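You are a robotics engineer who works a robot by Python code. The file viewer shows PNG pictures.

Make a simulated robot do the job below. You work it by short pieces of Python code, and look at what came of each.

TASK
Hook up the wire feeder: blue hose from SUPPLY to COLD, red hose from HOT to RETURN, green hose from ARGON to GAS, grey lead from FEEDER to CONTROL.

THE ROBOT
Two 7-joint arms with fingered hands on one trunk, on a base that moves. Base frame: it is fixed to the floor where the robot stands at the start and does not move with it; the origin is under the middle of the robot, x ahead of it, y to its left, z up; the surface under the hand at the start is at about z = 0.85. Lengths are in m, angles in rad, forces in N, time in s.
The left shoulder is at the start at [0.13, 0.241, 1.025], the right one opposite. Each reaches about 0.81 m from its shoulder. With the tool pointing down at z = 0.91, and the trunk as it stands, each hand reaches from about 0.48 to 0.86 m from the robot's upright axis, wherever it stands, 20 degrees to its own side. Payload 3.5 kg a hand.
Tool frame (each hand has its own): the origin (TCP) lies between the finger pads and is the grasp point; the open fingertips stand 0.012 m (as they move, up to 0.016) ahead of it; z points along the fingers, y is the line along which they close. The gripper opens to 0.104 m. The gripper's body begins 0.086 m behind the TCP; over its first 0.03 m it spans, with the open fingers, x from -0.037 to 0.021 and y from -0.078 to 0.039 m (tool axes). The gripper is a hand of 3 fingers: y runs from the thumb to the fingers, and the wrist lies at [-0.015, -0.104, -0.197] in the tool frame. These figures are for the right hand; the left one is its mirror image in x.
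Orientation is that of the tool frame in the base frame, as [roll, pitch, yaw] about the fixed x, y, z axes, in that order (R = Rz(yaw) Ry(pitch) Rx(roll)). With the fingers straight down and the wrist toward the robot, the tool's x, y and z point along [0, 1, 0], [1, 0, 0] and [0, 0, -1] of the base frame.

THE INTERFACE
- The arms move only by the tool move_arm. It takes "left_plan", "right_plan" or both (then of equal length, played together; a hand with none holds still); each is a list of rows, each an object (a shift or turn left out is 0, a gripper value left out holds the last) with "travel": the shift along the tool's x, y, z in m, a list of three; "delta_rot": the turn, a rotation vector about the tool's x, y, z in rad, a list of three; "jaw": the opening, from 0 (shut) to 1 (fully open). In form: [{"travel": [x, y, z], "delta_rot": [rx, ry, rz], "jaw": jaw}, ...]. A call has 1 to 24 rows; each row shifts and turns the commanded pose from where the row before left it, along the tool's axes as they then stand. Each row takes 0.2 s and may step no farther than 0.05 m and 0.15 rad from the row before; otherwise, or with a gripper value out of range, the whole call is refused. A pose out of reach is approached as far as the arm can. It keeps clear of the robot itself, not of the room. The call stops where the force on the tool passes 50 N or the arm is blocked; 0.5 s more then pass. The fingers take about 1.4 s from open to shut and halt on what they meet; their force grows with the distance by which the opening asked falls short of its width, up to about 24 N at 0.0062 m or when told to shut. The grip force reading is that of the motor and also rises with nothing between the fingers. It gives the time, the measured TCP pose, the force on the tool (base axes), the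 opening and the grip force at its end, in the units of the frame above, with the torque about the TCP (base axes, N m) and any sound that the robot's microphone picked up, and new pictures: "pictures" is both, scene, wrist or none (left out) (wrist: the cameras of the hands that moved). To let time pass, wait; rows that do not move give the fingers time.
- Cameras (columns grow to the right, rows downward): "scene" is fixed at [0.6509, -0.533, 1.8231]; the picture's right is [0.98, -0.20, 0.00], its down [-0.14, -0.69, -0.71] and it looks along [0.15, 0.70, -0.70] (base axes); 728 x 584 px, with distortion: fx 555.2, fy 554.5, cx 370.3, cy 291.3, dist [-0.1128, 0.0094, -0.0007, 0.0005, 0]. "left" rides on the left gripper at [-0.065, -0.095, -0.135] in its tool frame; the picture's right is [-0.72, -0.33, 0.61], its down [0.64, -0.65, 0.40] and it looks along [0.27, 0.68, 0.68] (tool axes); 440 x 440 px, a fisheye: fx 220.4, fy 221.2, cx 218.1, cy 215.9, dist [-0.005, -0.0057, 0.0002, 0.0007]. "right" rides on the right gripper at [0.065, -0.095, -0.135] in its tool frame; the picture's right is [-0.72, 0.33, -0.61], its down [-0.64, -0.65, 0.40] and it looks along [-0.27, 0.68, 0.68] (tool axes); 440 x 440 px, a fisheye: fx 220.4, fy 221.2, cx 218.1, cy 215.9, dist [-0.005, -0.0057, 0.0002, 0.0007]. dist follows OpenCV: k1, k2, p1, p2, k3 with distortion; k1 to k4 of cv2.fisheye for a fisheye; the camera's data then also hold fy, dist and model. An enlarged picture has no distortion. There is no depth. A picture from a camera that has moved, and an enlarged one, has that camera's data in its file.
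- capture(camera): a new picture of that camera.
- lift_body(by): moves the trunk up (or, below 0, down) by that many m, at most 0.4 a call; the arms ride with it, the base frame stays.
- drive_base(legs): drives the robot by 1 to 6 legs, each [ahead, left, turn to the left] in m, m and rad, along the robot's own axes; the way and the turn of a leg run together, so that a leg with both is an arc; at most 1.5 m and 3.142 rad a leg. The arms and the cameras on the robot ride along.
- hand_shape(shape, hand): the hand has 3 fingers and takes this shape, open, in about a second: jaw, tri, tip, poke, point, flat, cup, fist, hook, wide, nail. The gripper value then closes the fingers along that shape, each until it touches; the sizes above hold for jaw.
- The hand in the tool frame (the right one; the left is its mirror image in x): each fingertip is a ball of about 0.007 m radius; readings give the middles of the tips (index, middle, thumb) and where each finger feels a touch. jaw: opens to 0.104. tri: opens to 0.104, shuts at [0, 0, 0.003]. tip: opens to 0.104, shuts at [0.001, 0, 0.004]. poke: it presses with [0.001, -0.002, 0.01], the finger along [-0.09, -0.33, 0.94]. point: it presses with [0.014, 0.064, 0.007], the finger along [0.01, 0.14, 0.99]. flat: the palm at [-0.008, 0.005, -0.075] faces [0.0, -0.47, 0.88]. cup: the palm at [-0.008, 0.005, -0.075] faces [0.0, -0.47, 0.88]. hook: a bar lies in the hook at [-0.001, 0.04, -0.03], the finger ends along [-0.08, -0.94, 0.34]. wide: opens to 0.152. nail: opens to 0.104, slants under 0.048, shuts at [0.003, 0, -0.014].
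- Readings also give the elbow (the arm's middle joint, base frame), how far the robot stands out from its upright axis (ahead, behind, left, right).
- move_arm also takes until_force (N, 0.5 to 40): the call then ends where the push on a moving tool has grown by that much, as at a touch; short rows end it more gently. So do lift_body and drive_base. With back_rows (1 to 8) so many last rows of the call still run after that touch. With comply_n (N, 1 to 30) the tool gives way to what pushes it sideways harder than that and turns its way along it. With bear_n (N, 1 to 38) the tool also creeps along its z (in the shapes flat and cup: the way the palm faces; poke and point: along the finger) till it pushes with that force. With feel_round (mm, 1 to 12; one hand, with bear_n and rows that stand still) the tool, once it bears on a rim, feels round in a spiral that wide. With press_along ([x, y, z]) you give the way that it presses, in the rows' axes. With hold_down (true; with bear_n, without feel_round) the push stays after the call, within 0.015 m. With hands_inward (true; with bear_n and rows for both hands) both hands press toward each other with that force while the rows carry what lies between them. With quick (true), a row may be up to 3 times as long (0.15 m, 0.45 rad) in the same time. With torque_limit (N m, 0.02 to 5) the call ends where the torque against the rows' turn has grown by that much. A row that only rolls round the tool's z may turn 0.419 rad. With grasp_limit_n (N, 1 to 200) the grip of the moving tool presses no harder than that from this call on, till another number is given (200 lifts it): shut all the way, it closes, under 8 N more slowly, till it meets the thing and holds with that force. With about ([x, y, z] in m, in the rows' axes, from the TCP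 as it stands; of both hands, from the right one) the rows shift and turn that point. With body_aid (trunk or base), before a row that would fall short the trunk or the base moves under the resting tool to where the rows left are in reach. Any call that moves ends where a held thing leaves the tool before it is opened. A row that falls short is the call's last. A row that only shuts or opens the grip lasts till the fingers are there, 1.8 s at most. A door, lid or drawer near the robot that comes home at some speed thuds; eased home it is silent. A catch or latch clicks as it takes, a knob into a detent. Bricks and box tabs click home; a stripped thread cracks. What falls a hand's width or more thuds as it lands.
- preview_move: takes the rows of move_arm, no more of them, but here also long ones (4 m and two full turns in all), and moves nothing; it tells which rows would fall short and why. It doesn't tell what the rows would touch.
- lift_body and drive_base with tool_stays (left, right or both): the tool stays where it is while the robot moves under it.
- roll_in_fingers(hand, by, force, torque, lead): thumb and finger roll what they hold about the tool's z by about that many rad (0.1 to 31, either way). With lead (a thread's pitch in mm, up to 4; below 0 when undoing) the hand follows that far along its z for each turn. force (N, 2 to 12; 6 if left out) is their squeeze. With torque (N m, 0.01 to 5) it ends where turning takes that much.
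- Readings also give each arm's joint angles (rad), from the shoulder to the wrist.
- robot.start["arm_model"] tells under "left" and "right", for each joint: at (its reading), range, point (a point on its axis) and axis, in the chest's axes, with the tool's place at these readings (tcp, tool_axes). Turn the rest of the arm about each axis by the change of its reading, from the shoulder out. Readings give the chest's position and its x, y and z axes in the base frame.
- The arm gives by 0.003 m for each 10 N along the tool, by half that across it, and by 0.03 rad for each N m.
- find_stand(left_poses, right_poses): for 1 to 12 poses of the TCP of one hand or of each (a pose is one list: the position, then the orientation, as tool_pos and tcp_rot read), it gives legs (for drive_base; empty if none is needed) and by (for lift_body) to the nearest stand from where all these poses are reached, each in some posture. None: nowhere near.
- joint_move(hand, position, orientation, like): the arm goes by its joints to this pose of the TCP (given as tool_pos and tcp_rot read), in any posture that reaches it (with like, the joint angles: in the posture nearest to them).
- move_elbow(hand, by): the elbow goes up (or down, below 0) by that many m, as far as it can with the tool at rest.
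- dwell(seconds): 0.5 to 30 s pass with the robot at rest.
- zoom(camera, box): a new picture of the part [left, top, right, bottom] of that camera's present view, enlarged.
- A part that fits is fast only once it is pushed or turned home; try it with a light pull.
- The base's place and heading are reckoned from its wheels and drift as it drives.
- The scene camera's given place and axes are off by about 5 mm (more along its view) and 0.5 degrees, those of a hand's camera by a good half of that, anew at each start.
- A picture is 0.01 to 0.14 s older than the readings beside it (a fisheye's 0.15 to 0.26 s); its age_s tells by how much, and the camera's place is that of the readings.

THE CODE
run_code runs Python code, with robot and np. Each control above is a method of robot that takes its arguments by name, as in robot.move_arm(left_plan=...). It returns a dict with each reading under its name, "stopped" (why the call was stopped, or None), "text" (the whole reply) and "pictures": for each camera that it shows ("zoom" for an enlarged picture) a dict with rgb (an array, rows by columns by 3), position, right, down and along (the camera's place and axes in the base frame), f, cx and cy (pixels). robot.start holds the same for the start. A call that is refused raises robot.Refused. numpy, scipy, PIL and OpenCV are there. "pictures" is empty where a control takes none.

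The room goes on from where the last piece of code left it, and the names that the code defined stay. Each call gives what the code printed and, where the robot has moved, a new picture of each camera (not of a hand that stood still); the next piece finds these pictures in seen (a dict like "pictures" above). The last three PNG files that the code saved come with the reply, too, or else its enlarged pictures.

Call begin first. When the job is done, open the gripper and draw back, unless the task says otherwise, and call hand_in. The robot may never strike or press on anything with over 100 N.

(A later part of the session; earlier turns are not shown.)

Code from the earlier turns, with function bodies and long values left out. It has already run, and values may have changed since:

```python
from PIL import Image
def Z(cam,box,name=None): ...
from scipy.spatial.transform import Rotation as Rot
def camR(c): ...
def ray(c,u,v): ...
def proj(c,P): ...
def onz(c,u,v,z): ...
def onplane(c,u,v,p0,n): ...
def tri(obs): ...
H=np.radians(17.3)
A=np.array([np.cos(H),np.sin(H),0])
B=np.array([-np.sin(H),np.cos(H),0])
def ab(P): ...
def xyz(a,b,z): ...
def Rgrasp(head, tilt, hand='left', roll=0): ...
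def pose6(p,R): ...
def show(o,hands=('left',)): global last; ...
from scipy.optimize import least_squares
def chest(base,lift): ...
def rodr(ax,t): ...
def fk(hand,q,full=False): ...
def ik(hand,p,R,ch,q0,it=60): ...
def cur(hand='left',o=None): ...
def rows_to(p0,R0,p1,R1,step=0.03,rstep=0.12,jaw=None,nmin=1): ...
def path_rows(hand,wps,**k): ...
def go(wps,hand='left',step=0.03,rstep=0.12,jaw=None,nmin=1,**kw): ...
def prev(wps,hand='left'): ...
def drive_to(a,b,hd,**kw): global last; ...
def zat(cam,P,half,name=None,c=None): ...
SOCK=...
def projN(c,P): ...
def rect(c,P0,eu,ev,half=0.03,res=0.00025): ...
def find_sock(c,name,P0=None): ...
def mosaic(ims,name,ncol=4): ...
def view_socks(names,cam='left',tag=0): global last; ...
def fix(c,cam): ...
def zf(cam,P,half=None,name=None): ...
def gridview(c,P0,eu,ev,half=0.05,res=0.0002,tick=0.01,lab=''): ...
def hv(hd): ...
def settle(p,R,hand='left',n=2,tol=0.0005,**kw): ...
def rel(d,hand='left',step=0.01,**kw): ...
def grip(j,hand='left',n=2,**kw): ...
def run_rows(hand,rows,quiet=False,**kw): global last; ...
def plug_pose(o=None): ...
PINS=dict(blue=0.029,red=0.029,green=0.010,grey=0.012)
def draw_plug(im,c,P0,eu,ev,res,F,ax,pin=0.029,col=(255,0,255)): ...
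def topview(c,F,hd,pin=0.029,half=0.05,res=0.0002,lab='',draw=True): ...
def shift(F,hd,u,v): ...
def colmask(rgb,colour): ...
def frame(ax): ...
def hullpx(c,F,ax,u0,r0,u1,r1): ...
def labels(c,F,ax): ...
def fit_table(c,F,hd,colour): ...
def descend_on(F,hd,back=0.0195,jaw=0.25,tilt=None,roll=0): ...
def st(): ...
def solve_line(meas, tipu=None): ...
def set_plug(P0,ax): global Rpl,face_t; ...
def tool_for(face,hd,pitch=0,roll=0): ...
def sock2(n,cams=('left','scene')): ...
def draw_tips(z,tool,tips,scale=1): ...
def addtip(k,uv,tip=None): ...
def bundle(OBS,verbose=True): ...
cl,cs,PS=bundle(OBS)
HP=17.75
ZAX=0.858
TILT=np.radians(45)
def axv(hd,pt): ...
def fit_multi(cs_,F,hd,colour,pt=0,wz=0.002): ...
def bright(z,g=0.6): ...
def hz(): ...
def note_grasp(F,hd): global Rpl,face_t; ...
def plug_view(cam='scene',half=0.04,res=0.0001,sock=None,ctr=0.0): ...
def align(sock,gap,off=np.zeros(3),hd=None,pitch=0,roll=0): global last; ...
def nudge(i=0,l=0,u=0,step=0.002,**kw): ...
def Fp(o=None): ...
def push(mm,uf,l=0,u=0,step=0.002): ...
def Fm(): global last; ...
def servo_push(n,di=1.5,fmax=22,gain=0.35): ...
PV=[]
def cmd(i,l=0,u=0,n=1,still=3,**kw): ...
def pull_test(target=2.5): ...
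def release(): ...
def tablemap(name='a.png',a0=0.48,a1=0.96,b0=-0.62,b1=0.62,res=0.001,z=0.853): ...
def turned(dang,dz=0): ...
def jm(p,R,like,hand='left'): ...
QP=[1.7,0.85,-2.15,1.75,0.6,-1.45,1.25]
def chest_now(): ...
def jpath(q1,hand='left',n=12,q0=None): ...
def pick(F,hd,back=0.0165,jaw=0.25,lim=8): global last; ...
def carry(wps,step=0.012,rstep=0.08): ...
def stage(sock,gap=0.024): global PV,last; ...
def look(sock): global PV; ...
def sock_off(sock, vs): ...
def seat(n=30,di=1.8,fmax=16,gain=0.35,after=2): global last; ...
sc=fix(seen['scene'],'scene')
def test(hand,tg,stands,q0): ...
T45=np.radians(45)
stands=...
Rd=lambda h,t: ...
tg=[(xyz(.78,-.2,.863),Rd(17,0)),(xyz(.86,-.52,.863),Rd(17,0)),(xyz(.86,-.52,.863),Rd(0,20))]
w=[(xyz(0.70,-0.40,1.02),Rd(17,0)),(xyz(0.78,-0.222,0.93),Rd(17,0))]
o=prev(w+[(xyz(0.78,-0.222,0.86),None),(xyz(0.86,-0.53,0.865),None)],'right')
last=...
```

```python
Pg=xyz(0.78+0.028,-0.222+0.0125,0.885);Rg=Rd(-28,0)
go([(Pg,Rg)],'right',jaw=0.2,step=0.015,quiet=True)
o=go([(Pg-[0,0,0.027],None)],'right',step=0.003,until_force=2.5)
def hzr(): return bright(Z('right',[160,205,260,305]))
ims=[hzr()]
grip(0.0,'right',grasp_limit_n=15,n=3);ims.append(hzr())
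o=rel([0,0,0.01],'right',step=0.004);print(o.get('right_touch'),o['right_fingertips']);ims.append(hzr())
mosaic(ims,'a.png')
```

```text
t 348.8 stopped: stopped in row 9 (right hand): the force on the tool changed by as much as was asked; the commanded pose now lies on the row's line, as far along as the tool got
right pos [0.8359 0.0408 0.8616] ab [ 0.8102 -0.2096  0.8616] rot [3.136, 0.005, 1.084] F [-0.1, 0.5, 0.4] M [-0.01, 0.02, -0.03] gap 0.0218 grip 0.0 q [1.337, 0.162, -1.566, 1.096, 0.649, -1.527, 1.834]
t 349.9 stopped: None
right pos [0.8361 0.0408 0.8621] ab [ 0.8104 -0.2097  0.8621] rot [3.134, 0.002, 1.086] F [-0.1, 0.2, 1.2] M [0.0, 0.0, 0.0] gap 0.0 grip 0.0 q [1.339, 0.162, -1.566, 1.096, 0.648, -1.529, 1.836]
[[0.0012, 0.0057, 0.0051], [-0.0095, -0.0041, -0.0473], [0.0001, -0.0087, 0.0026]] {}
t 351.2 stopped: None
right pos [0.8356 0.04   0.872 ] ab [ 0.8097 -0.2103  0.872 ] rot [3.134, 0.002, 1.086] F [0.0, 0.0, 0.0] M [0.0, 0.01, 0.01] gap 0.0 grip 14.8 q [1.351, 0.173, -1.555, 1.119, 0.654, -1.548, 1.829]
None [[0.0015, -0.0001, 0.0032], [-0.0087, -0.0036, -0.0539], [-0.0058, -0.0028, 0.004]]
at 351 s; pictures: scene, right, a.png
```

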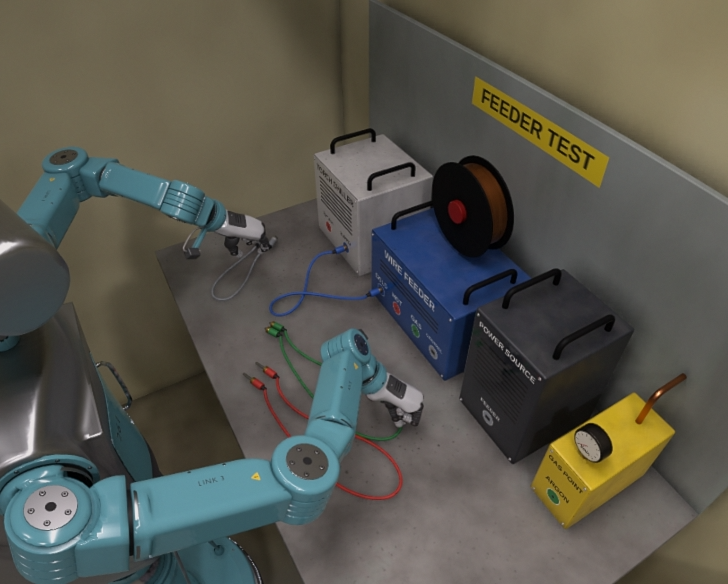

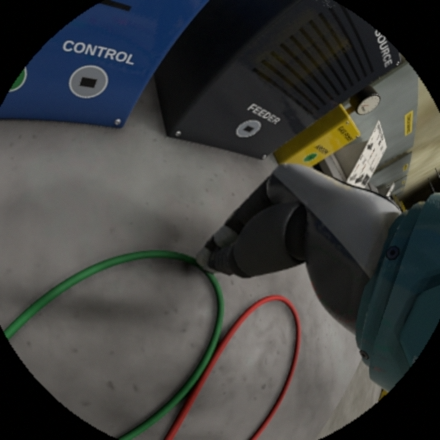

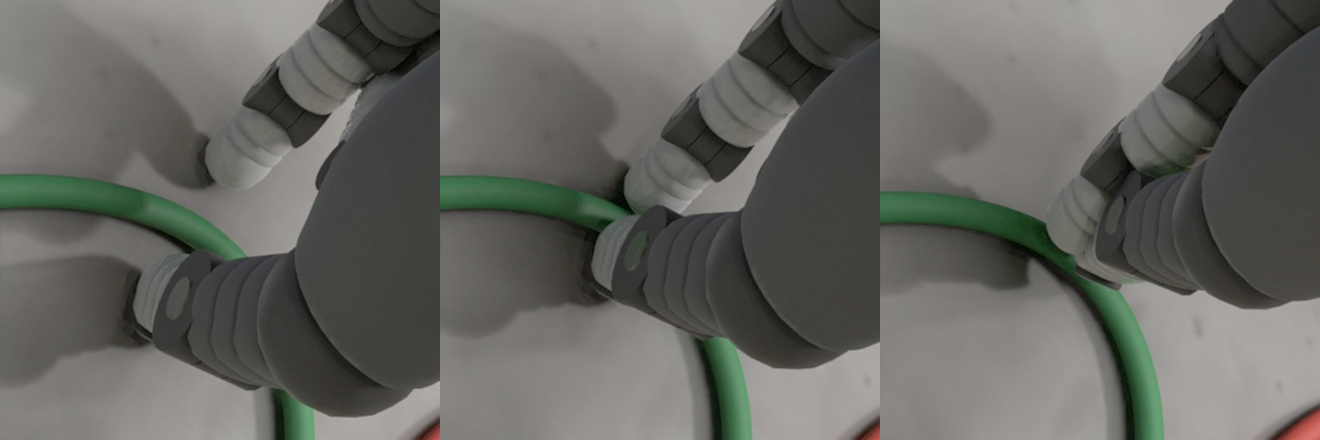

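```python
run_rows('right',[{'jaw':0.17}]*2,quiet=True)
p,R=cur('right')
o=go([(np.r_[p[:2],0.858],None)],'right',step=0.003,until_force=2.5)
zt=cur('right')[0][2]+0.0008
for a,b in ((0.825,-0.26),(0.84,-0.33)):
    o=go([(xyz(a,b,zt),Rd(-28,0))],'right',step=0.01,until_force=8)
    if o['stopped']: break
Image.fromarray(hzr()).save('b.png')
```

```text
t 354.2 stopped: stopped in row 5 (right hand): the force on the tool changed by as much as was asked; the commanded pose now lies on the row's line, as far along as the tool got
right pos [0.8352 0.0402 0.8621] ab [ 0.8094 -0.21    0.8621] rot [3.136, 0.003, 1.084] F [0.9, 0.2, 0.3] M [0.02, 0.0, 0.0] gap 0.017 grip 0.2 q [1.333, 0.162, -1.555, 1.096, 0.641, -1.531, 1.831]
t 356.7 stopped: None
right pos [ 0.8649 -0.0041  0.8628] ab [ 0.8246 -0.2611  0.8628] rot [-3.138, 0.007, 1.086] F [-0.8, -0.9, 0.5] M [-0.02, 0.0, -0.03] gap 0.017 grip 0.1 q [1.332, 0.271, -1.529, 1.108, 0.644, -1.47, 1.751]
t 360.0 stopped: None
right pos [ 0.8995 -0.0628  0.8625] ab [ 0.8401 -0.3274  0.8625] rot [3.139, -0.002, 1.076] F [0.1, 1.0, 0.1] M [0.04, -0.02, -0.01] gap 0.017 grip 0.1 q [1.337, 0.405, -1.527, 1.114, 0.66, -1.368, 1.679]
at 360 s; pictures: scene, right, b.png
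```

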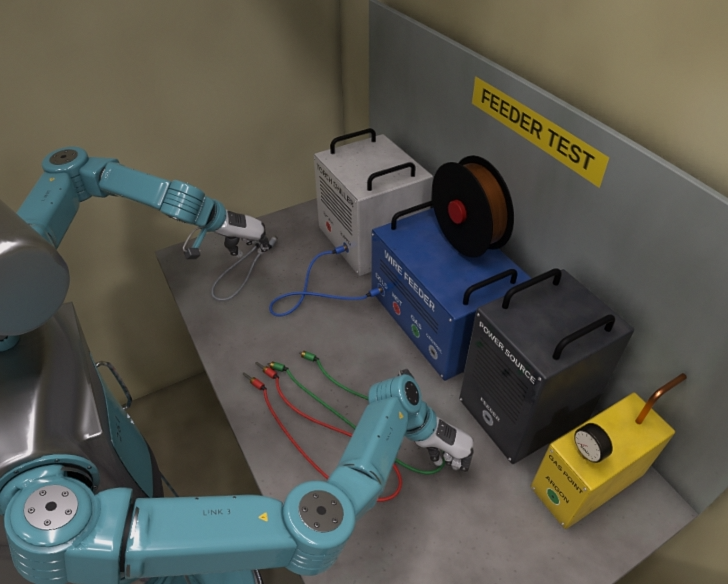

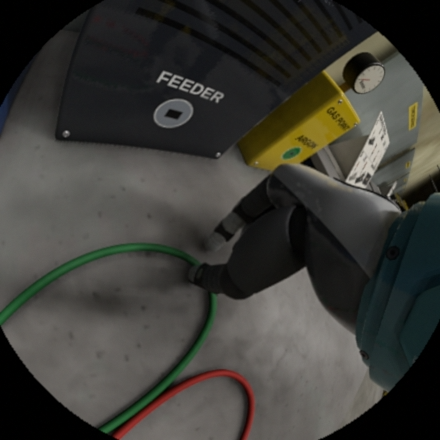

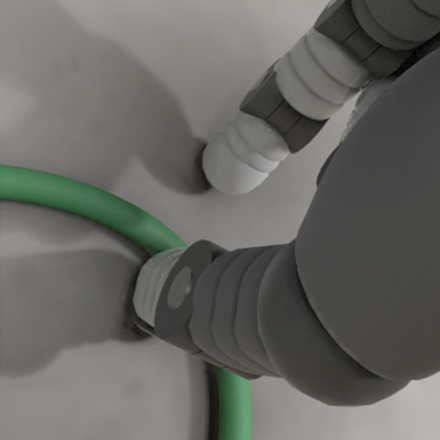

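```python
for a,b in ((0.87,-0.40),(0.88,-0.47),(0.885,-0.54)):
    o=go([(xyz(a,b,zt),Rd(-28,0))],'right',step=0.01,until_force=8)
    if o['stopped']: break
p,R=cur('right')
go([(p-0.008*hv(-28)+[0,0,0.001],None),(p-0.012*hv(-28)+[0,0,0.05],None)],'right',step=0.01,quiet=True)
def park_right():
    x,y,h=last['robot x, y, heading'];Rz=Rot.from_euler('z',h).as_matrix();o_=np.array([x,y,0])
    return go([(o_+Rz@np.array([0.45,-0.48,1.03]),Rz@Rd(-30,0)),(o_+Rz@np.array([0.33,-0.50,1.05]),Rz@Rd(-34,0))],'right')
park_right()
tablemap()
```

```text
t 363.9 stopped: None
right pos [ 0.9507 -0.1243  0.8647] ab [ 0.8707 -0.4014  0.8647] rot [3.139, -0.003, 1.087] F [-0.2, 0.5, 0.4] M [0.02, 0.04, 0.02] gap 0.017 grip 0.1 q [1.339, 0.447, -1.478, 0.906, 0.695, -1.197, 1.473]
t 367.3 stopped: None
right pos [ 0.9798 -0.1873  0.8613] ab [ 0.8798 -0.4702  0.8613] rot [-3.139, -0.005, 1.081] F [0.0, 0.1, 4.0] M [0.0, -0.04, 0.02] gap 0.0197 grip 0.0 q [1.346, 0.487, -1.477, 0.735, 0.775, -1.051, 1.311]
t 370.7 stopped: None
right pos [ 1.0057 -0.2535  0.8643] ab [ 0.8848 -0.5411  0.8643] rot [-3.141, 0.006, 1.077] F [-1.3, 0.3, 4.1] M [0.0, -0.03, -0.02] gap 0.0146 grip 0.1 q [1.349, 0.44, -1.395, 0.391, 0.867, -0.885, 1.012]
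t 375.6 stopped: None
right pos [ 0.6894 -0.4079  1.0501] ab [ 0.5369 -0.5945  1.0501] rot [3.14, 0.002, 1.29] F [0.7, 0.0, 0.2] M [0.0, 0.03, -0.05] gap 0.0192 grip 0.2 q [1.553, 1.986, -1.389, 2.344, 1.1, -1.222, 1.051]
at 376 s; pictures: scene, right, a.png
```

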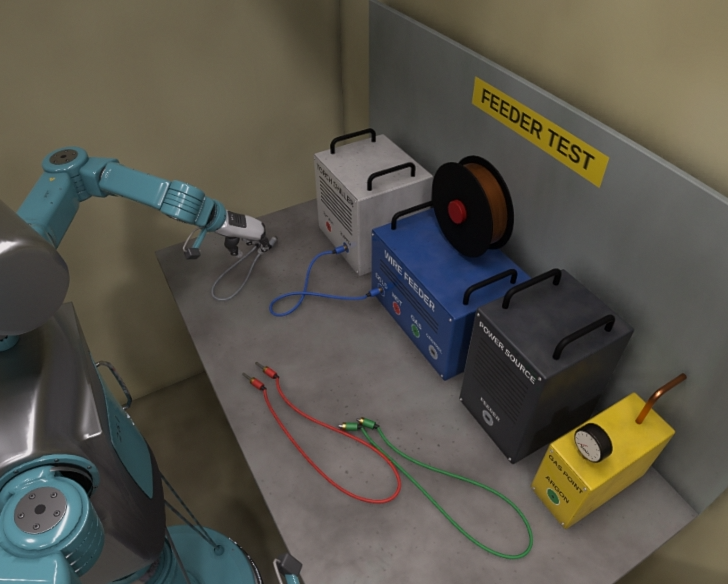

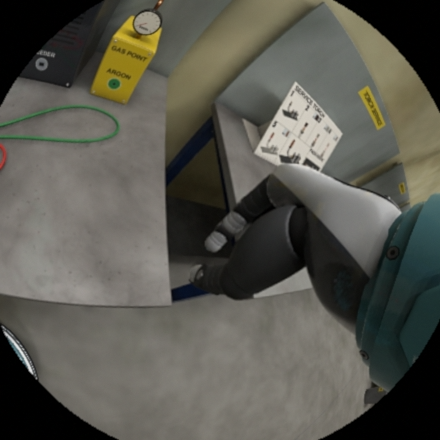

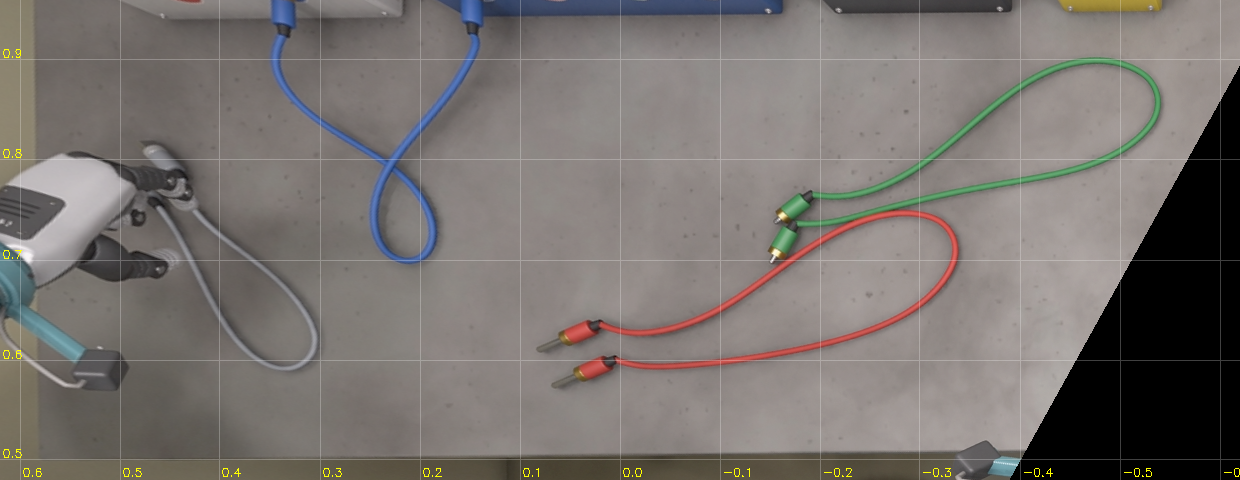

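```python
DRR=np.eye(3);DRT=np.zeros(3)   # world = DRR @ reported + DRT
def cur(hand='left',o=None):
    o=o or last
    return DRR@np.array(o[hand+'_tool_pos'])+DRT,DRR@Rot.from_euler('xyz',o[hand+'_tcp_rot']).as_matrix()
cr=np.zeros(6)
def fix(c,cam):
    cc=cl if cam=='left' else (cs if cam=='scene' else cr)
    R=camR(c);R2=R@Rot.from_rotvec(cc[3:]).as_matrix();d=dict(c);pos=np.array(c['position'])+R@cc[:3]
    if cam!='scene': pos=DRR@pos+DRT;R2=DRR@R2
    d['position']=pos;d['right'],d['down'],d['along']=R2.T
    return d
def zf(cam,P,half=None,name=None):
    half=half or (49 if cam=='scene' else 37)
    c=fix(robot.capture(camera=cam)['pictures'][cam],cam)
    return fix(zat(cam,P,half,name,c),cam)
def chest_now(): return DRR@np.array(last['chest position'])+DRT,DRR@np.array(last['chest axes']).T
def jm(p,R,like,hand='left'):
    v=pose6(DRR.T@(p-DRT),DRR.T@R);o=robot.joint_move(hand=hand,position=v[:3],orientation=v[3:],like=[float(x) for x in like]);show(o,(hand,));return o
REG=[]
def reg_view(names,cam='left'):
    global last
    last=robot.dwell(seconds=0.6)
    c=fix(robot.capture(camera=cam)['pictures'][cam],cam)
    for n in names:
        d=SOCK[n]-c['position'];dist=np.linalg.norm(d)
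        if d@c['along']/dist<np.cos(np.radians(50)) or d@A/dist<0.35: continue
        z=fix(zat(cam,SOCK[n],37,None,c),cam);r_,im=find_sock(z,n)
        if r_ is None: continue
        d=r_[0]-z['position'];REG.append((n,z['position'],d/np.linalg.norm(d)));print(' ',n,np.round(ab(r_[0]-SOCK[n])*1000,1),'%.1f %.1f'%r_[1:])
def reg_solve():
    global DRR,DRT,REG
    c0=np.mean([SOCK[n] for n,_,_ in REG],0)
    def T(x):
        Rz=Rot.from_euler('z',x[3]).as_matrix();return Rz,c0-Rz@c0+x[:3]
    def res(x):
        Rz,t_=T(x);return np.r_[np.ravel([np.cross(SOCK[n]-(Rz@o+t_),Rz@d) for n,o,d in REG])/0.001,x/[0.015,0.015,0.001,0.015]]
    sol=least_squares(res,np.zeros(4),x_scale=0.001);Rz,t_=T(sol.x)
    print('reg shift ab mm',ab(sol.x[:3])*1000,'deg',np.degrees(sol.x[3]),'sd',np.sqrt(np.diag(np.linalg.inv(sol.jac.T@sol.jac)))*1000,'res',np.round(np.linalg.norm(sol.fun[:-4].reshape(-1,3),axis=1),1))
    DRR,DRT=Rz@DRR,Rz@DRT+t_;REG=[]
o=drive_to(0.2,0.03,-12)
for p,h,tl in (((0.78,0.13,0.99),70,15),((0.80,-0.06,0.96),20,35)):
    w=[(xyz(*p),Rgrasp(np.radians(h),np.radians(tl)))]
    o=prev(w)
    if 'fall short' in o['text']: continue
    go(w,jaw=0.2);reg_view(['RET','HOT','GAS','CTRL','FEED','ARG'])
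reg_solve()
```

```text
t 378.5 stopped: None
left pos [0.7188 0.3113 1.0321] ab [0.7789 0.0835 1.0321] rot [-3.14, -0.35, 1.11] F [0.3, -0.8, -0.5] M [-0.02, -0.04, -0.02] gap 0.0305 grip 0.1 q [1.717, 1.232, -1.618, 2.203, 0.892, -1.276, 0.703]
[0.1833, 0.0906, -0.199] [ 0.2019  0.032  -0.199 ] [0.526, 0.24, 0.58, 0.59]
PREVIEW every row is in reach
left fingertips at the last pose, as now bent (base frame): [[0.728, 0.35, 0.986], [0.701, 0.355, 1.039], [0.684, 0.366, 0.987]]
t 379.6 stopped: None
left pos [0.7043 0.3569 0.9885] ab [0.7786 0.1313 0.9885] rot [3.132, -0.264, 1.224] F [0.4, -0.8, 0.5] M [-0.02, 0.01, -0.03] gap 0.0203 grip 0.1 q [1.609, 1.389, -1.649, 2.211, 0.827, -1.131, 0.773]
  RET [-0.   2.3 -0.8] 28.2 28.5
  HOT [-0.   2.3  1.3] 28.4 28.7
  GAS [-0.   2.5  1.8] 28.0 28.5
  CTRL [0.  2.8 1.9] 31.9 32.3
  FEED [0.  4.4 2.4] 32.0 32.4
PREVIEW every row is in reach
left fingertips at the last pose, as now bent (base frame): [[0.792, 0.166, 0.957], [0.764, 0.178, 1.005], [0.779, 0.199, 0.958]]
t 382.3 stopped: None
left pos [0.7833 0.1813 0.9619] ab [ 0.8018 -0.0598  0.9619] rot [-3.139, -0.607, 0.351] F [-0.1, 0.7, 0.4] M [0.03, -0.02, 0.02] gap 0.0203 grip 0.2 q [1.604, 0.906, -1.782, 1.901, 0.693, -0.738, 0.197]
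  HOT [0.  1.6 0.1] 28.6 28.7
  GAS [-0.   1.5  0.3] 28.4 28.7
  ARG [-0.   1.9  0.6] 27.1 28.0
reg shift ab mm [-0.6623 -1.7127 -0.467 ] deg -0.09773891803104742 sd [0.6888 0.4219 0.4468 1.9214] res [1.  0.6 0.8 0.8 1.  0.6 0.6 1.1]
at 383 s; pictures: scene, right, left, 694_zoom.png, 695_zoom.png, 696_zoom.png
```

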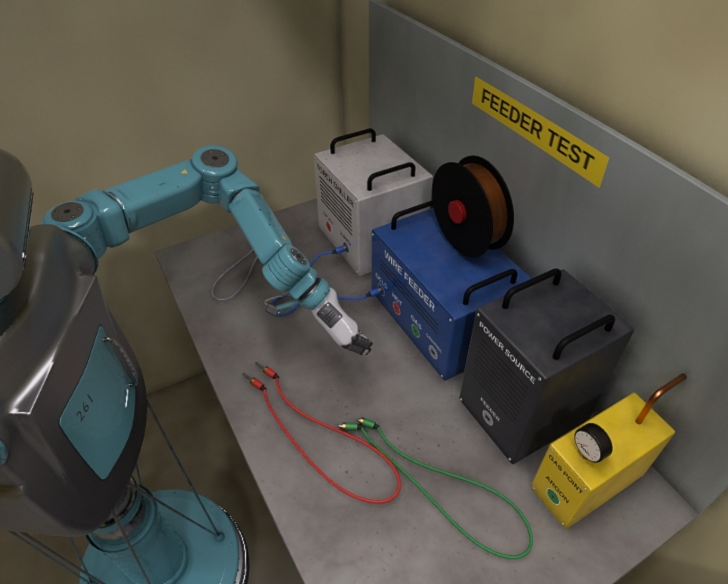

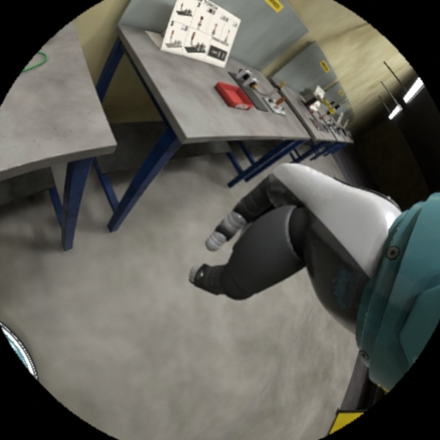

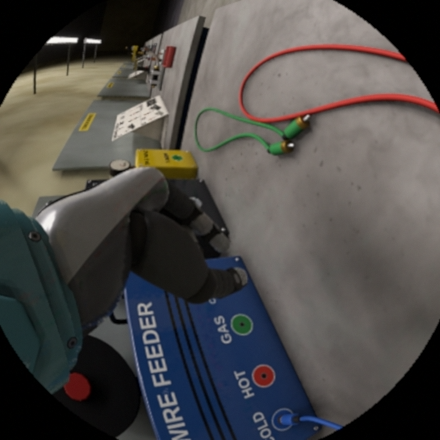

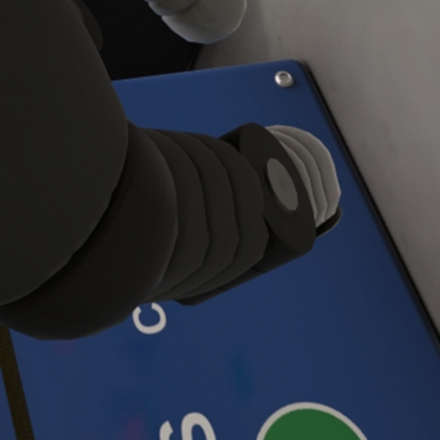

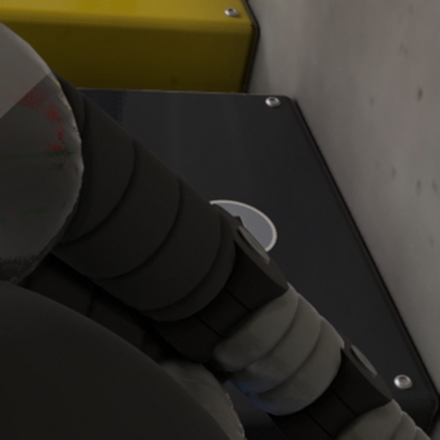

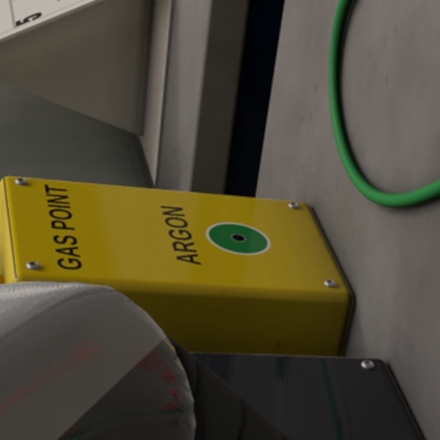

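```python
def survey(F,hd,colour,wps):
    global last
    zs=zf('scene',F);zs_=[]
    for p,R in wps:
        o=prev([(p,R)])
        if 'fall short' in o['text']: return None
        go([(p,R)],jaw=0.25);last=robot.dwell(seconds=0.6);zs_.append(zf('left',F-0.012*hv(hd),48))
    F,hd=fit_multi([zs_[0]],F,hd,colour,wz=0.02)
    F,hd=fit_multi(zs_,F,hd,colour)
    mosaic([topview(z,F,hd,PINS[colour]) for z in zs_+[zs]],'a.png',3);return F,hd
F=xyz(0.621,0.056,ZAX);hd=132
r_=survey(F,hd,'red',[(xyz(0.70,0.06,0.95),Rgrasp(np.radians(100),np.radians(10))),(F-0.0165*hv(hd)+[0,0,0.06],Rgrasp(np.radians(hd),TILT))])
```

```text
PREVIEW every row is in reach
left fingertips at the last pose, as now bent (base frame): [[0.668, 0.271, 0.946], [0.647, 0.267, 0.999], [0.633, 0.264, 0.947]]
t 386.0 stopped: None
left pos [0.6514 0.2654 0.9495] ab [0.7009 0.0597 0.9495] rot [3.14, -0.178, 1.747] F [-1.1, -0.1, 0.3] M [-0.02, 0.0, 0.0] gap 0.0254 grip 0.1 q [1.361, 0.979, -1.517, 2.313, 0.665, -1.766, 1.599]
PREVIEW every row is in reach
left fingertips at the last pose, as now bent (base frame): [[0.6, 0.244, 0.916], [0.602, 0.206, 0.959], [0.57, 0.216, 0.917]]
t 388.6 stopped: None
left pos [0.5854 0.2297 0.9177] ab [0.6272 0.0452 0.9177] rot [-3.14, -0.785, 2.304] F [0.2, 0.1, 0.3] M [-0.02, 0.02, 0.02] gap 0.0254 grip 0.1 q [1.681, 0.258, -2.1, 1.703, 1.504, -2.018, 2.124]
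fit [-3.0107 -2.3503 -0.0851 -0.2563  5.2571] scores [0.9] F [0.5766 0.2343 0.8591] [0.6202 0.0522 0.8591] hd 131.91485445423928
fit [-0.2597  0.1257 -2.3851 -0.5838 -1.4245] scores [0.89 0.93] F [0.5773 0.2346 0.857 ] [0.621  0.0523 0.857 ] hd 129.52980325660226
at 389 s; pictures: scene, left, a.png
```

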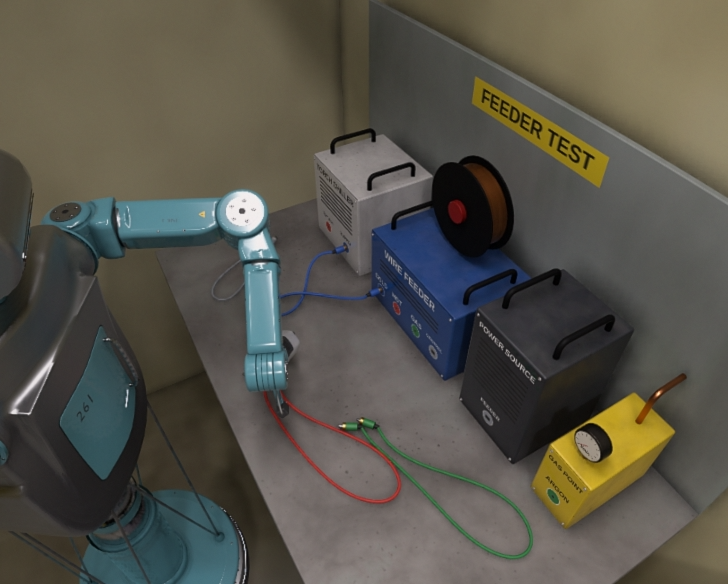

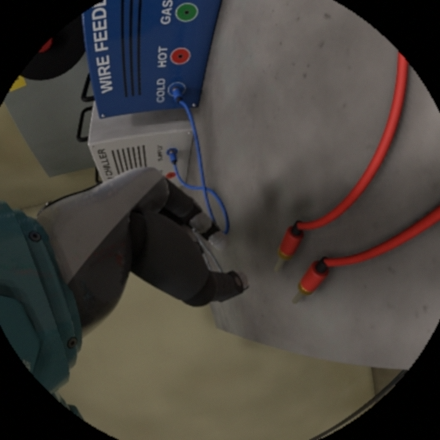

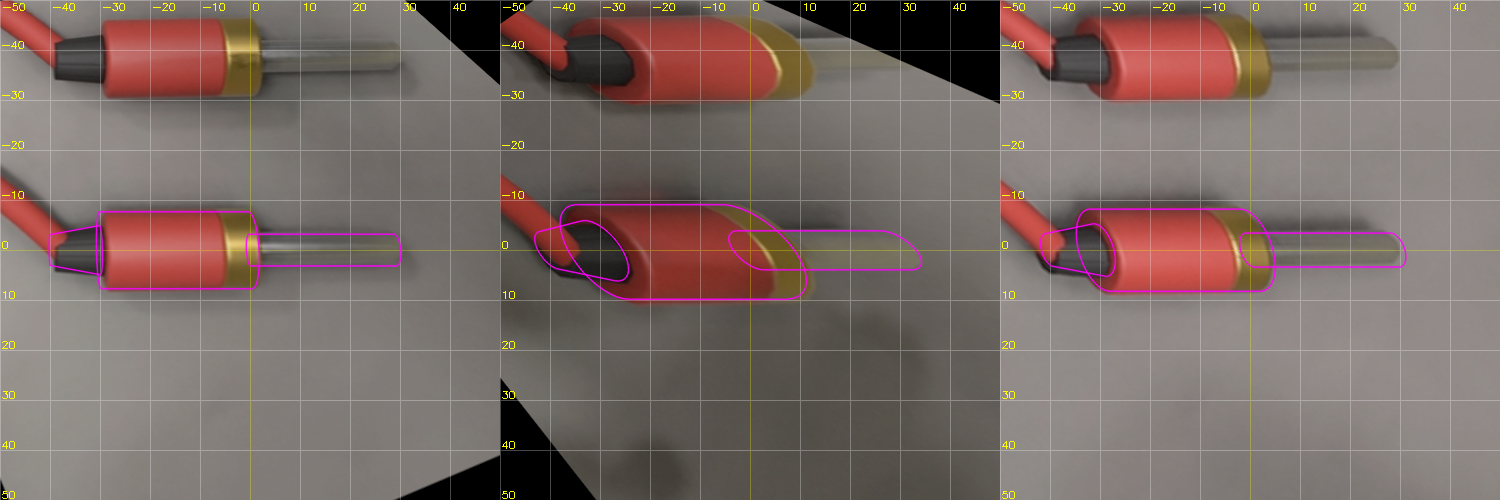

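```python
F,hd=r_
o=pick(F,hd)
wp=[(0.64,0.11,0.88,115),(0.66,0.20,0.885,85),(0.72,0.13,0.905,45),(0.80,0.05,0.91,20)]
prev([(xyz(a,b,z),Rgrasp(np.radians(h),TILT)) for a,b,z,h in wp])
```

```text
settled err mm [-0.8362  0.6768 -1.467 ] rot deg [-0.0588  0.0351  0.3838] [1.63, 0.197, -2.166, 1.634, 1.463, -1.941, 2.107]
t 394.1 stopped: stopped in row 9 (left hand): the force on the tool changed by as much as was asked; the commanded pose now lies on the row's line, as far along as the tool got
left pos [0.5878 0.2239 0.8614] ab [0.6278 0.039  0.8614] rot [3.14, -0.785, 2.269] F [-0.2, 0.6, 1.0] M [0.04, 0.01, 0.01] gap 0.0257 grip 0.1 q [1.574, 0.175, -2.183, 1.569, 1.424, -1.913, 2.094]
off mm 0.6848262460494784 0.3887464252827041
t 396.0 stopped: None
left pos [0.588  0.2224 0.8604] ab [0.6275 0.0375 0.8604] rot [3.138, -0.787, 2.272] F [0.4, -0.5, 2.3] M [0.04, 0.01, -0.04] gap 0.0121 grip 8.4 q [1.573, 0.175, -2.185, 1.569, 1.424, -1.916, 2.098]
[[-0.0007, 0.0122, 0.0042], [0.0085, -0.0039, -0.0469], [0.0002, -0.0159, 0.0033]] {'left_touch': [[-0.0018, 0.0097, 0.0072], None, [-0.001, -0.0108, 0.0047]]}
face in tool [ 0.0171 -0.0005 -0.0029]
0.0105 3.8 [[-0.0007, 0.0122, 0.0042], [0.008, -0.0032, -0.0543], [0.0005, -0.0157, 0.0034]] [[-0.0014, 0.0077, 0.0039], None, [-0.0008, -0.0089, 0.0041]] None
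0.0102 3.8 [[-0.0007, 0.0122, 0.0042], [0.008, -0.0032, -0.0543], [0.0005, -0.0157, 0.0034]] [[-0.0007, 0.0074, 0.0046], None, [-0.001, -0.0087, 0.0039]] [-0.06, 0.05, -0.29]
PREVIEW every row is in reach
left fingertips at the last pose, as now bent (base frame): [[0.755, 0.277, 0.907], [0.717, 0.279, 0.955], [0.746, 0.302, 0.909]]
at 399 s; pictures: scene, left, b.png
```

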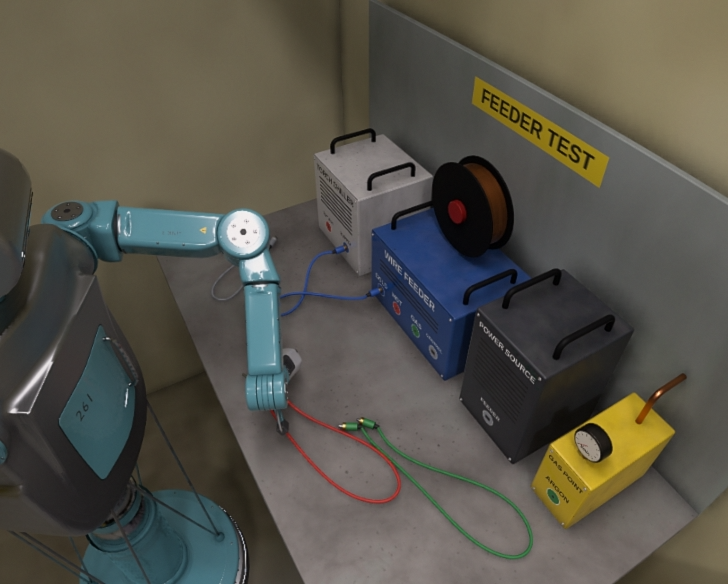

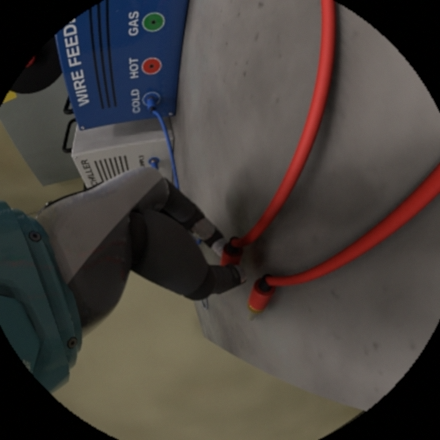

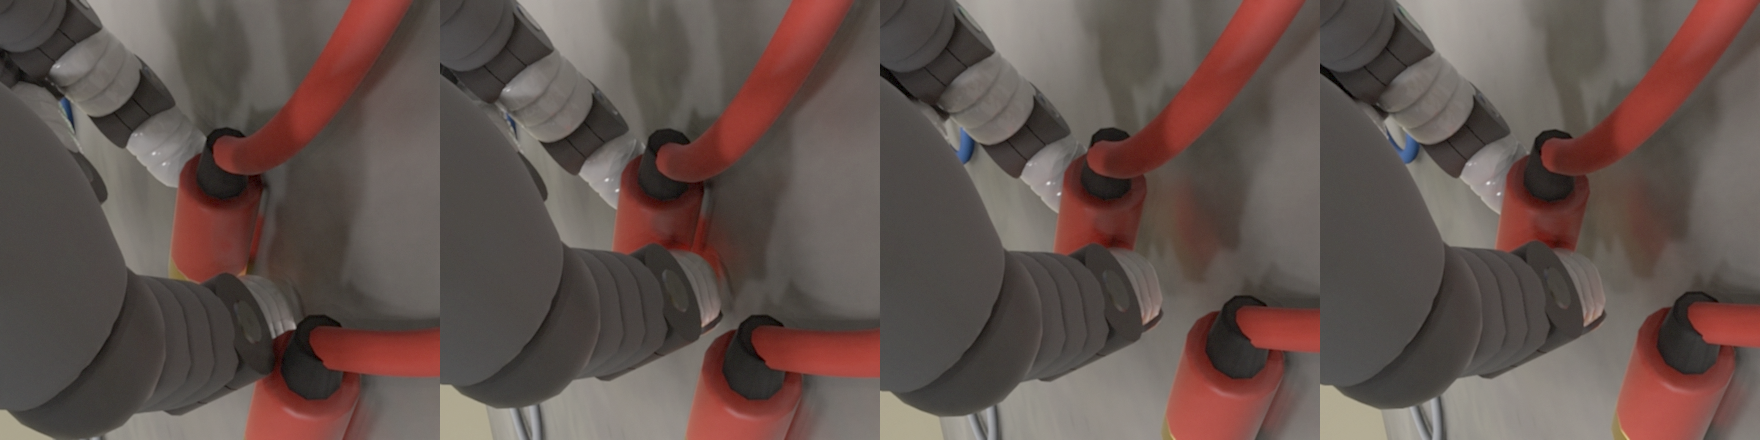

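```python
ok=carry(wp[:2]);tablemap('c.png')
if ok: ok=carry(wp[2:])
if ok: stage('HOT',0.020)
```

```text
(0.64, 0.11, 0.88, 115) [ 1.7   0.38 -2.32  1.99  1.21 -1.87  2.1 ] [ 0.03 -0.22 -0.5 ]
0.0102 3.7 [[-0.0007, 0.0122, 0.0042], [0.008, -0.0032, -0.0543], [-0.0007, -0.015, 0.0033]] [[-0.0014, 0.0071, 0.0049], None, [-0.0013, -0.0095, 0.0033]] None
(0.66, 0.2, 0.885, 85) [ 1.71  0.8  -2.56  2.42  0.4  -1.88  1.76] [-0.81 -0.9  -1.2 ]
0.0103 3.7 [[-0.0015, 0.0127, 0.0056], [0.0084, -0.0028, -0.0547], [-0.0012, -0.013, 0.0031]] [[-0.0005, 0.0075, 0.0051], None, [-0.0003, -0.0074, 0.0042]] None
(0.72, 0.13, 0.905, 45) [ 1.69  1.23 -2.38  2.43 -0.13 -1.26  0.94] [ 0.22  0.35 -0.4 ]
0.0096 3.6 [[-0.0012, 0.0124, 0.0048], [0.0084, -0.0028, -0.0547], [0.0, -0.0143, 0.0039]] [[-0.0011, 0.007, 0.0048], None, [-0.0003, -0.0085, 0.0041]] None
(0.8, 0.05, 0.91, 20) [ 1.65  1.19 -2.14  2.07 -0.   -0.6   0.6 ] [-0.56 -0.45 -0.3 ]
0.0092 4.0 [[-0.0012, 0.0124, 0.0048], [0.0084, -0.0028, -0.0547], [-0.0012, -0.0142, 0.0027]] [[-0.0013, 0.0072, 0.0057], None, [-0.001, -0.0089, 0.0037]] None
0.0092 3.9 [[-0.0012, 0.0124, 0.0048], [0.0084, -0.0028, -0.0547], [-0.0012, -0.0142, 0.0027]] [[-0.0009, 0.0075, 0.0054], None, [-0.0005, -0.0092, 0.0054]] [-0.04, -0.01, -0.05]
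[1.658, 1.045, -2.124, 1.71, 0.103, -0.332, 0.553]
at 412 s; pictures: scene, left, c.png, a.png
```

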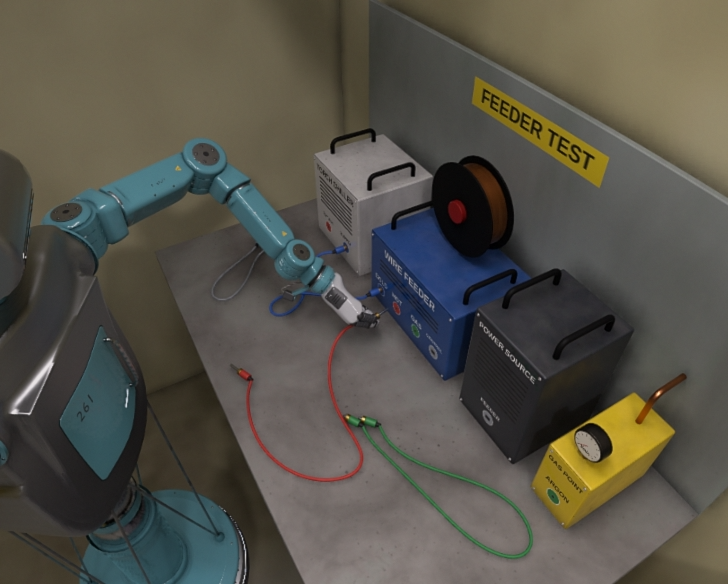

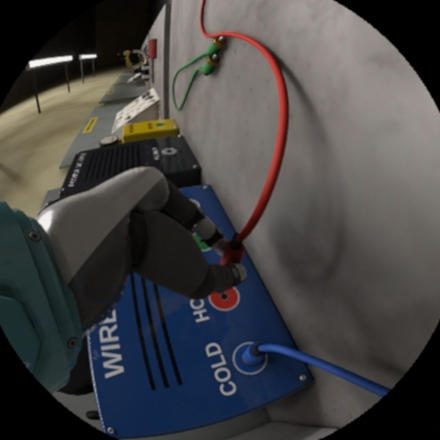

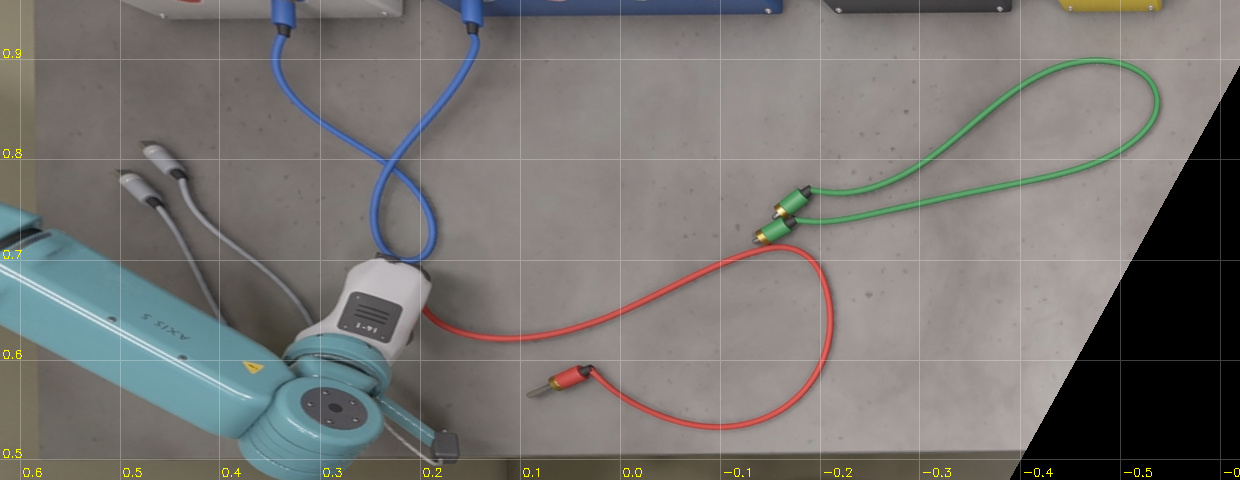

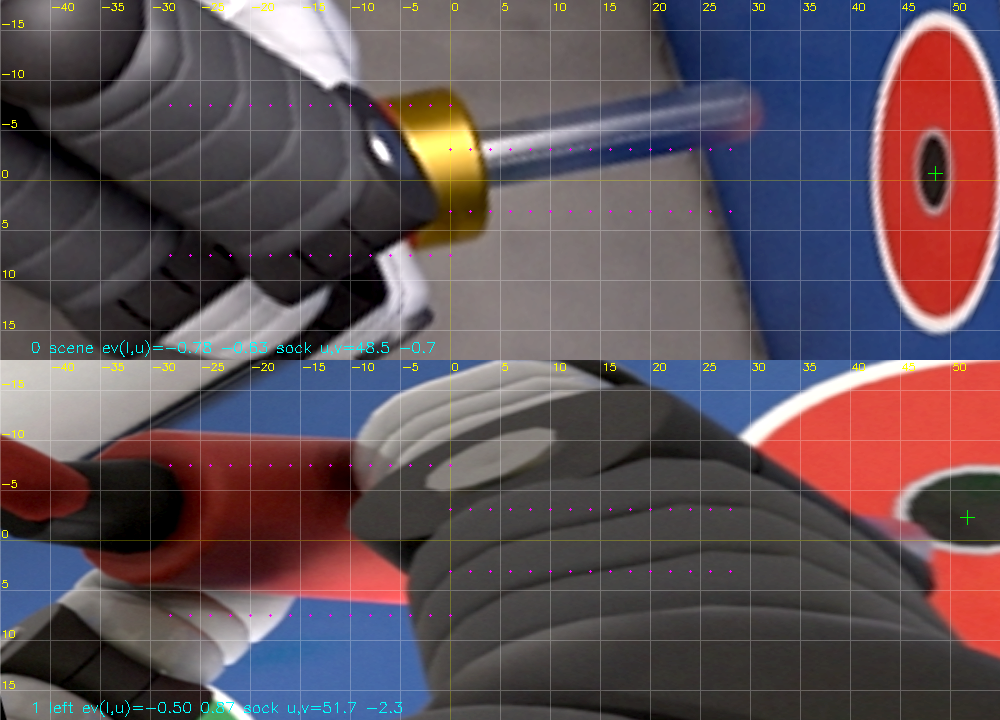

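```python
off=sock_off('HOT',[-0.8,-3.1])
P0,ax=solve_line([(PV[0],(-1,-1.3),(29,-6.9)),(PV[1],(-28,-3.1),(42,0.8))],(PV[0],(1.0,-1.7)));set_plug(P0,ax)
align('HOT',0.009,off);look('HOT')
```

```text
socket off l,u 0.5466221087976023 -0.5702439730857073
axis (nominal frame) [0.9827 0.1111 0.1485] point mm [18.6757  1.7442 -3.079 ]
model tip-socket (in,left,up) mm [-8.9208 -0.4157 -3.0079] yaw,pitch 0.20703936436852288 -0.31930947084471734
0.0109 3.8 [[-0.0012, 0.0124, 0.0048], [0.0084, -0.0028, -0.0547], [-0.0006, -0.013, 0.0018]] [[-0.0009, 0.0083, 0.0046], None, [-0.0011, -0.0081, 0.0038]] [-0.36, -0.4, -0.14]
at 414 s; pictures: scene, left, a.png
```

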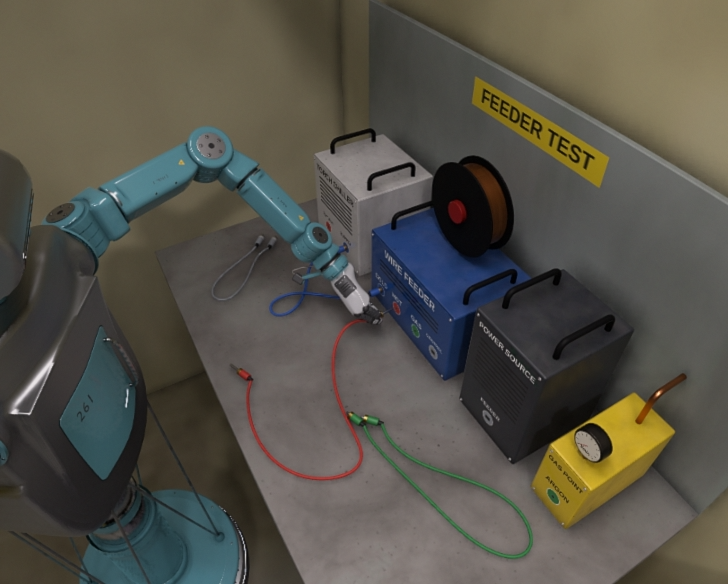

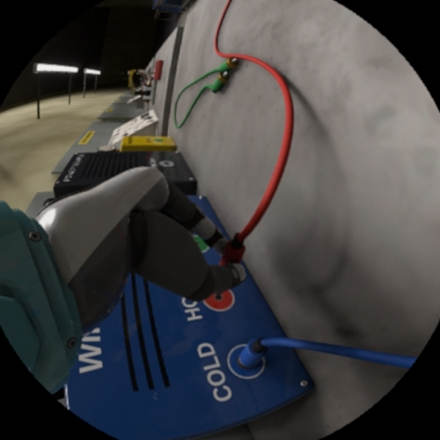

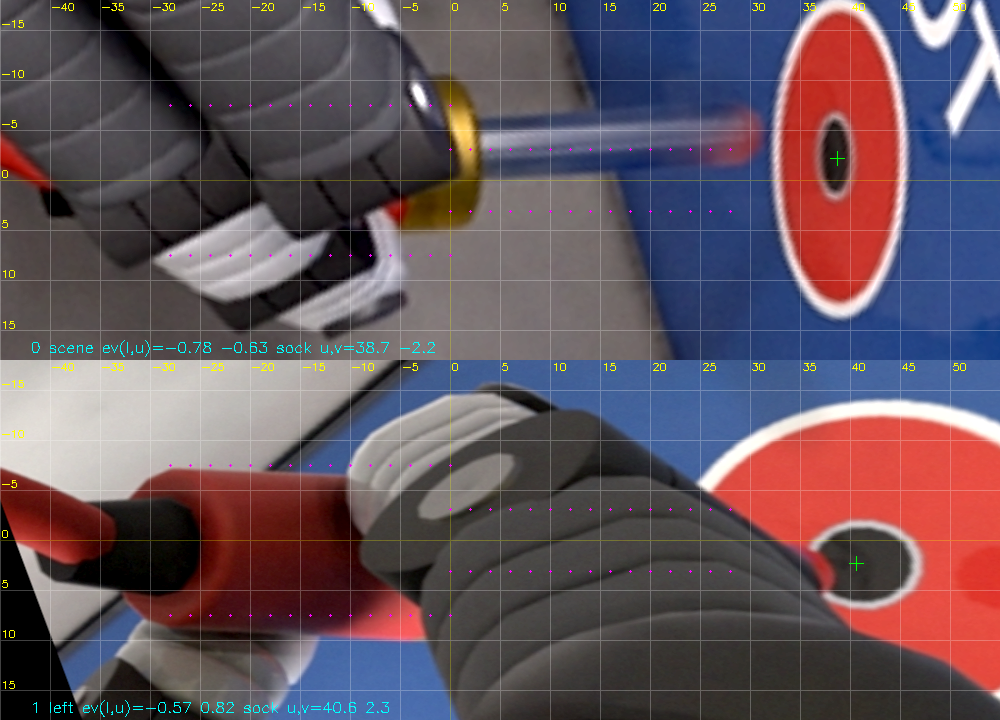

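```python
off=sock_off('HOT',[-2.3,2.4])
P0,ax=solve_line([(PV[0],(0,-2.9),(29,-4.3)),(PV[1],(-27,0.8),(33,3.6))],(PV[0],(1.0,-2.95)));set_plug(P0,ax)
align('HOT',0.005,off);look('HOT')
```

```text
socket off l,u 0.014304012556517094 0.09755209291441459
axis (nominal frame) [0.9697 0.1196 0.213 ] point mm [18.2944  2.7659  0.296 ]
model tip-socket (in,left,up) mm [-3.7692  1.8622  1.9146] yaw,pitch 0.18758867783278177 -0.020538816030985448
0.0109 3.7 [[-0.0012, 0.0124, 0.0048], [0.0084, -0.0028, -0.0547], [-0.0006, -0.013, 0.0018]] [[-0.001, 0.0082, 0.0049], None, [-0.0006, -0.0084, 0.0039]] [-0.04, -0.15, 0.05]
at 416 s; pictures: scene, left, a.png
```

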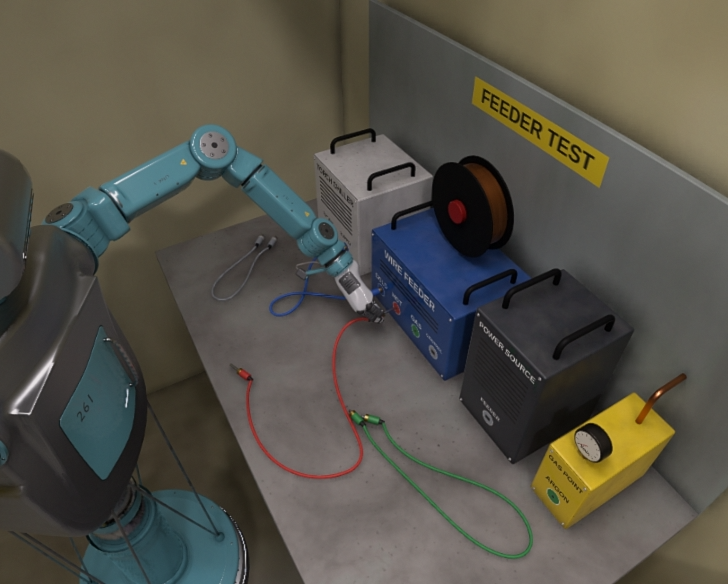

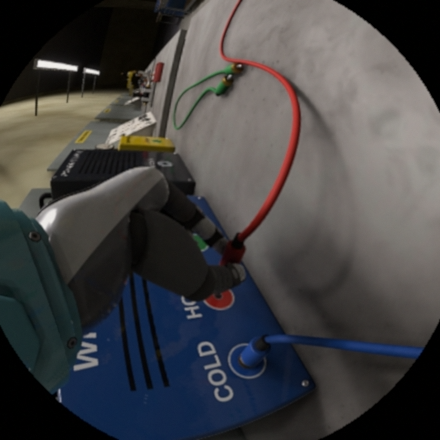

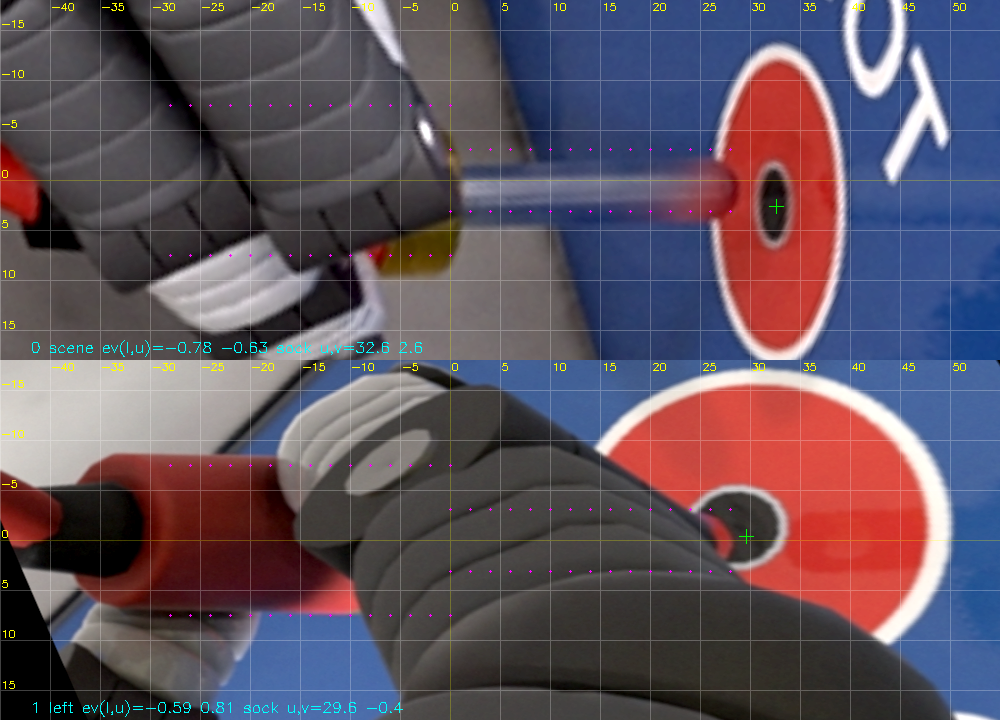

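```python
def trim(dvs,i=0):
    M=np.array([[pv['ev']@hv(HP+90),pv['ev'][2]] for pv in PV]);l,u=np.linalg.lstsq(M,np.array(dvs,float),rcond=None)[0]
    print('trim l,u',l,u);cmd(i,l,u,n=2,still=3)
trim([1.5,-1.6]);look('HOT')
```

```text
trim l,u -0.20964978642526658 -2.1308133514541785
  abz [0.8946 0.037  0.9037] F [0.25 0.1  0.1 ] grip 3.5
at 417 s; pictures: scene, a.png
```

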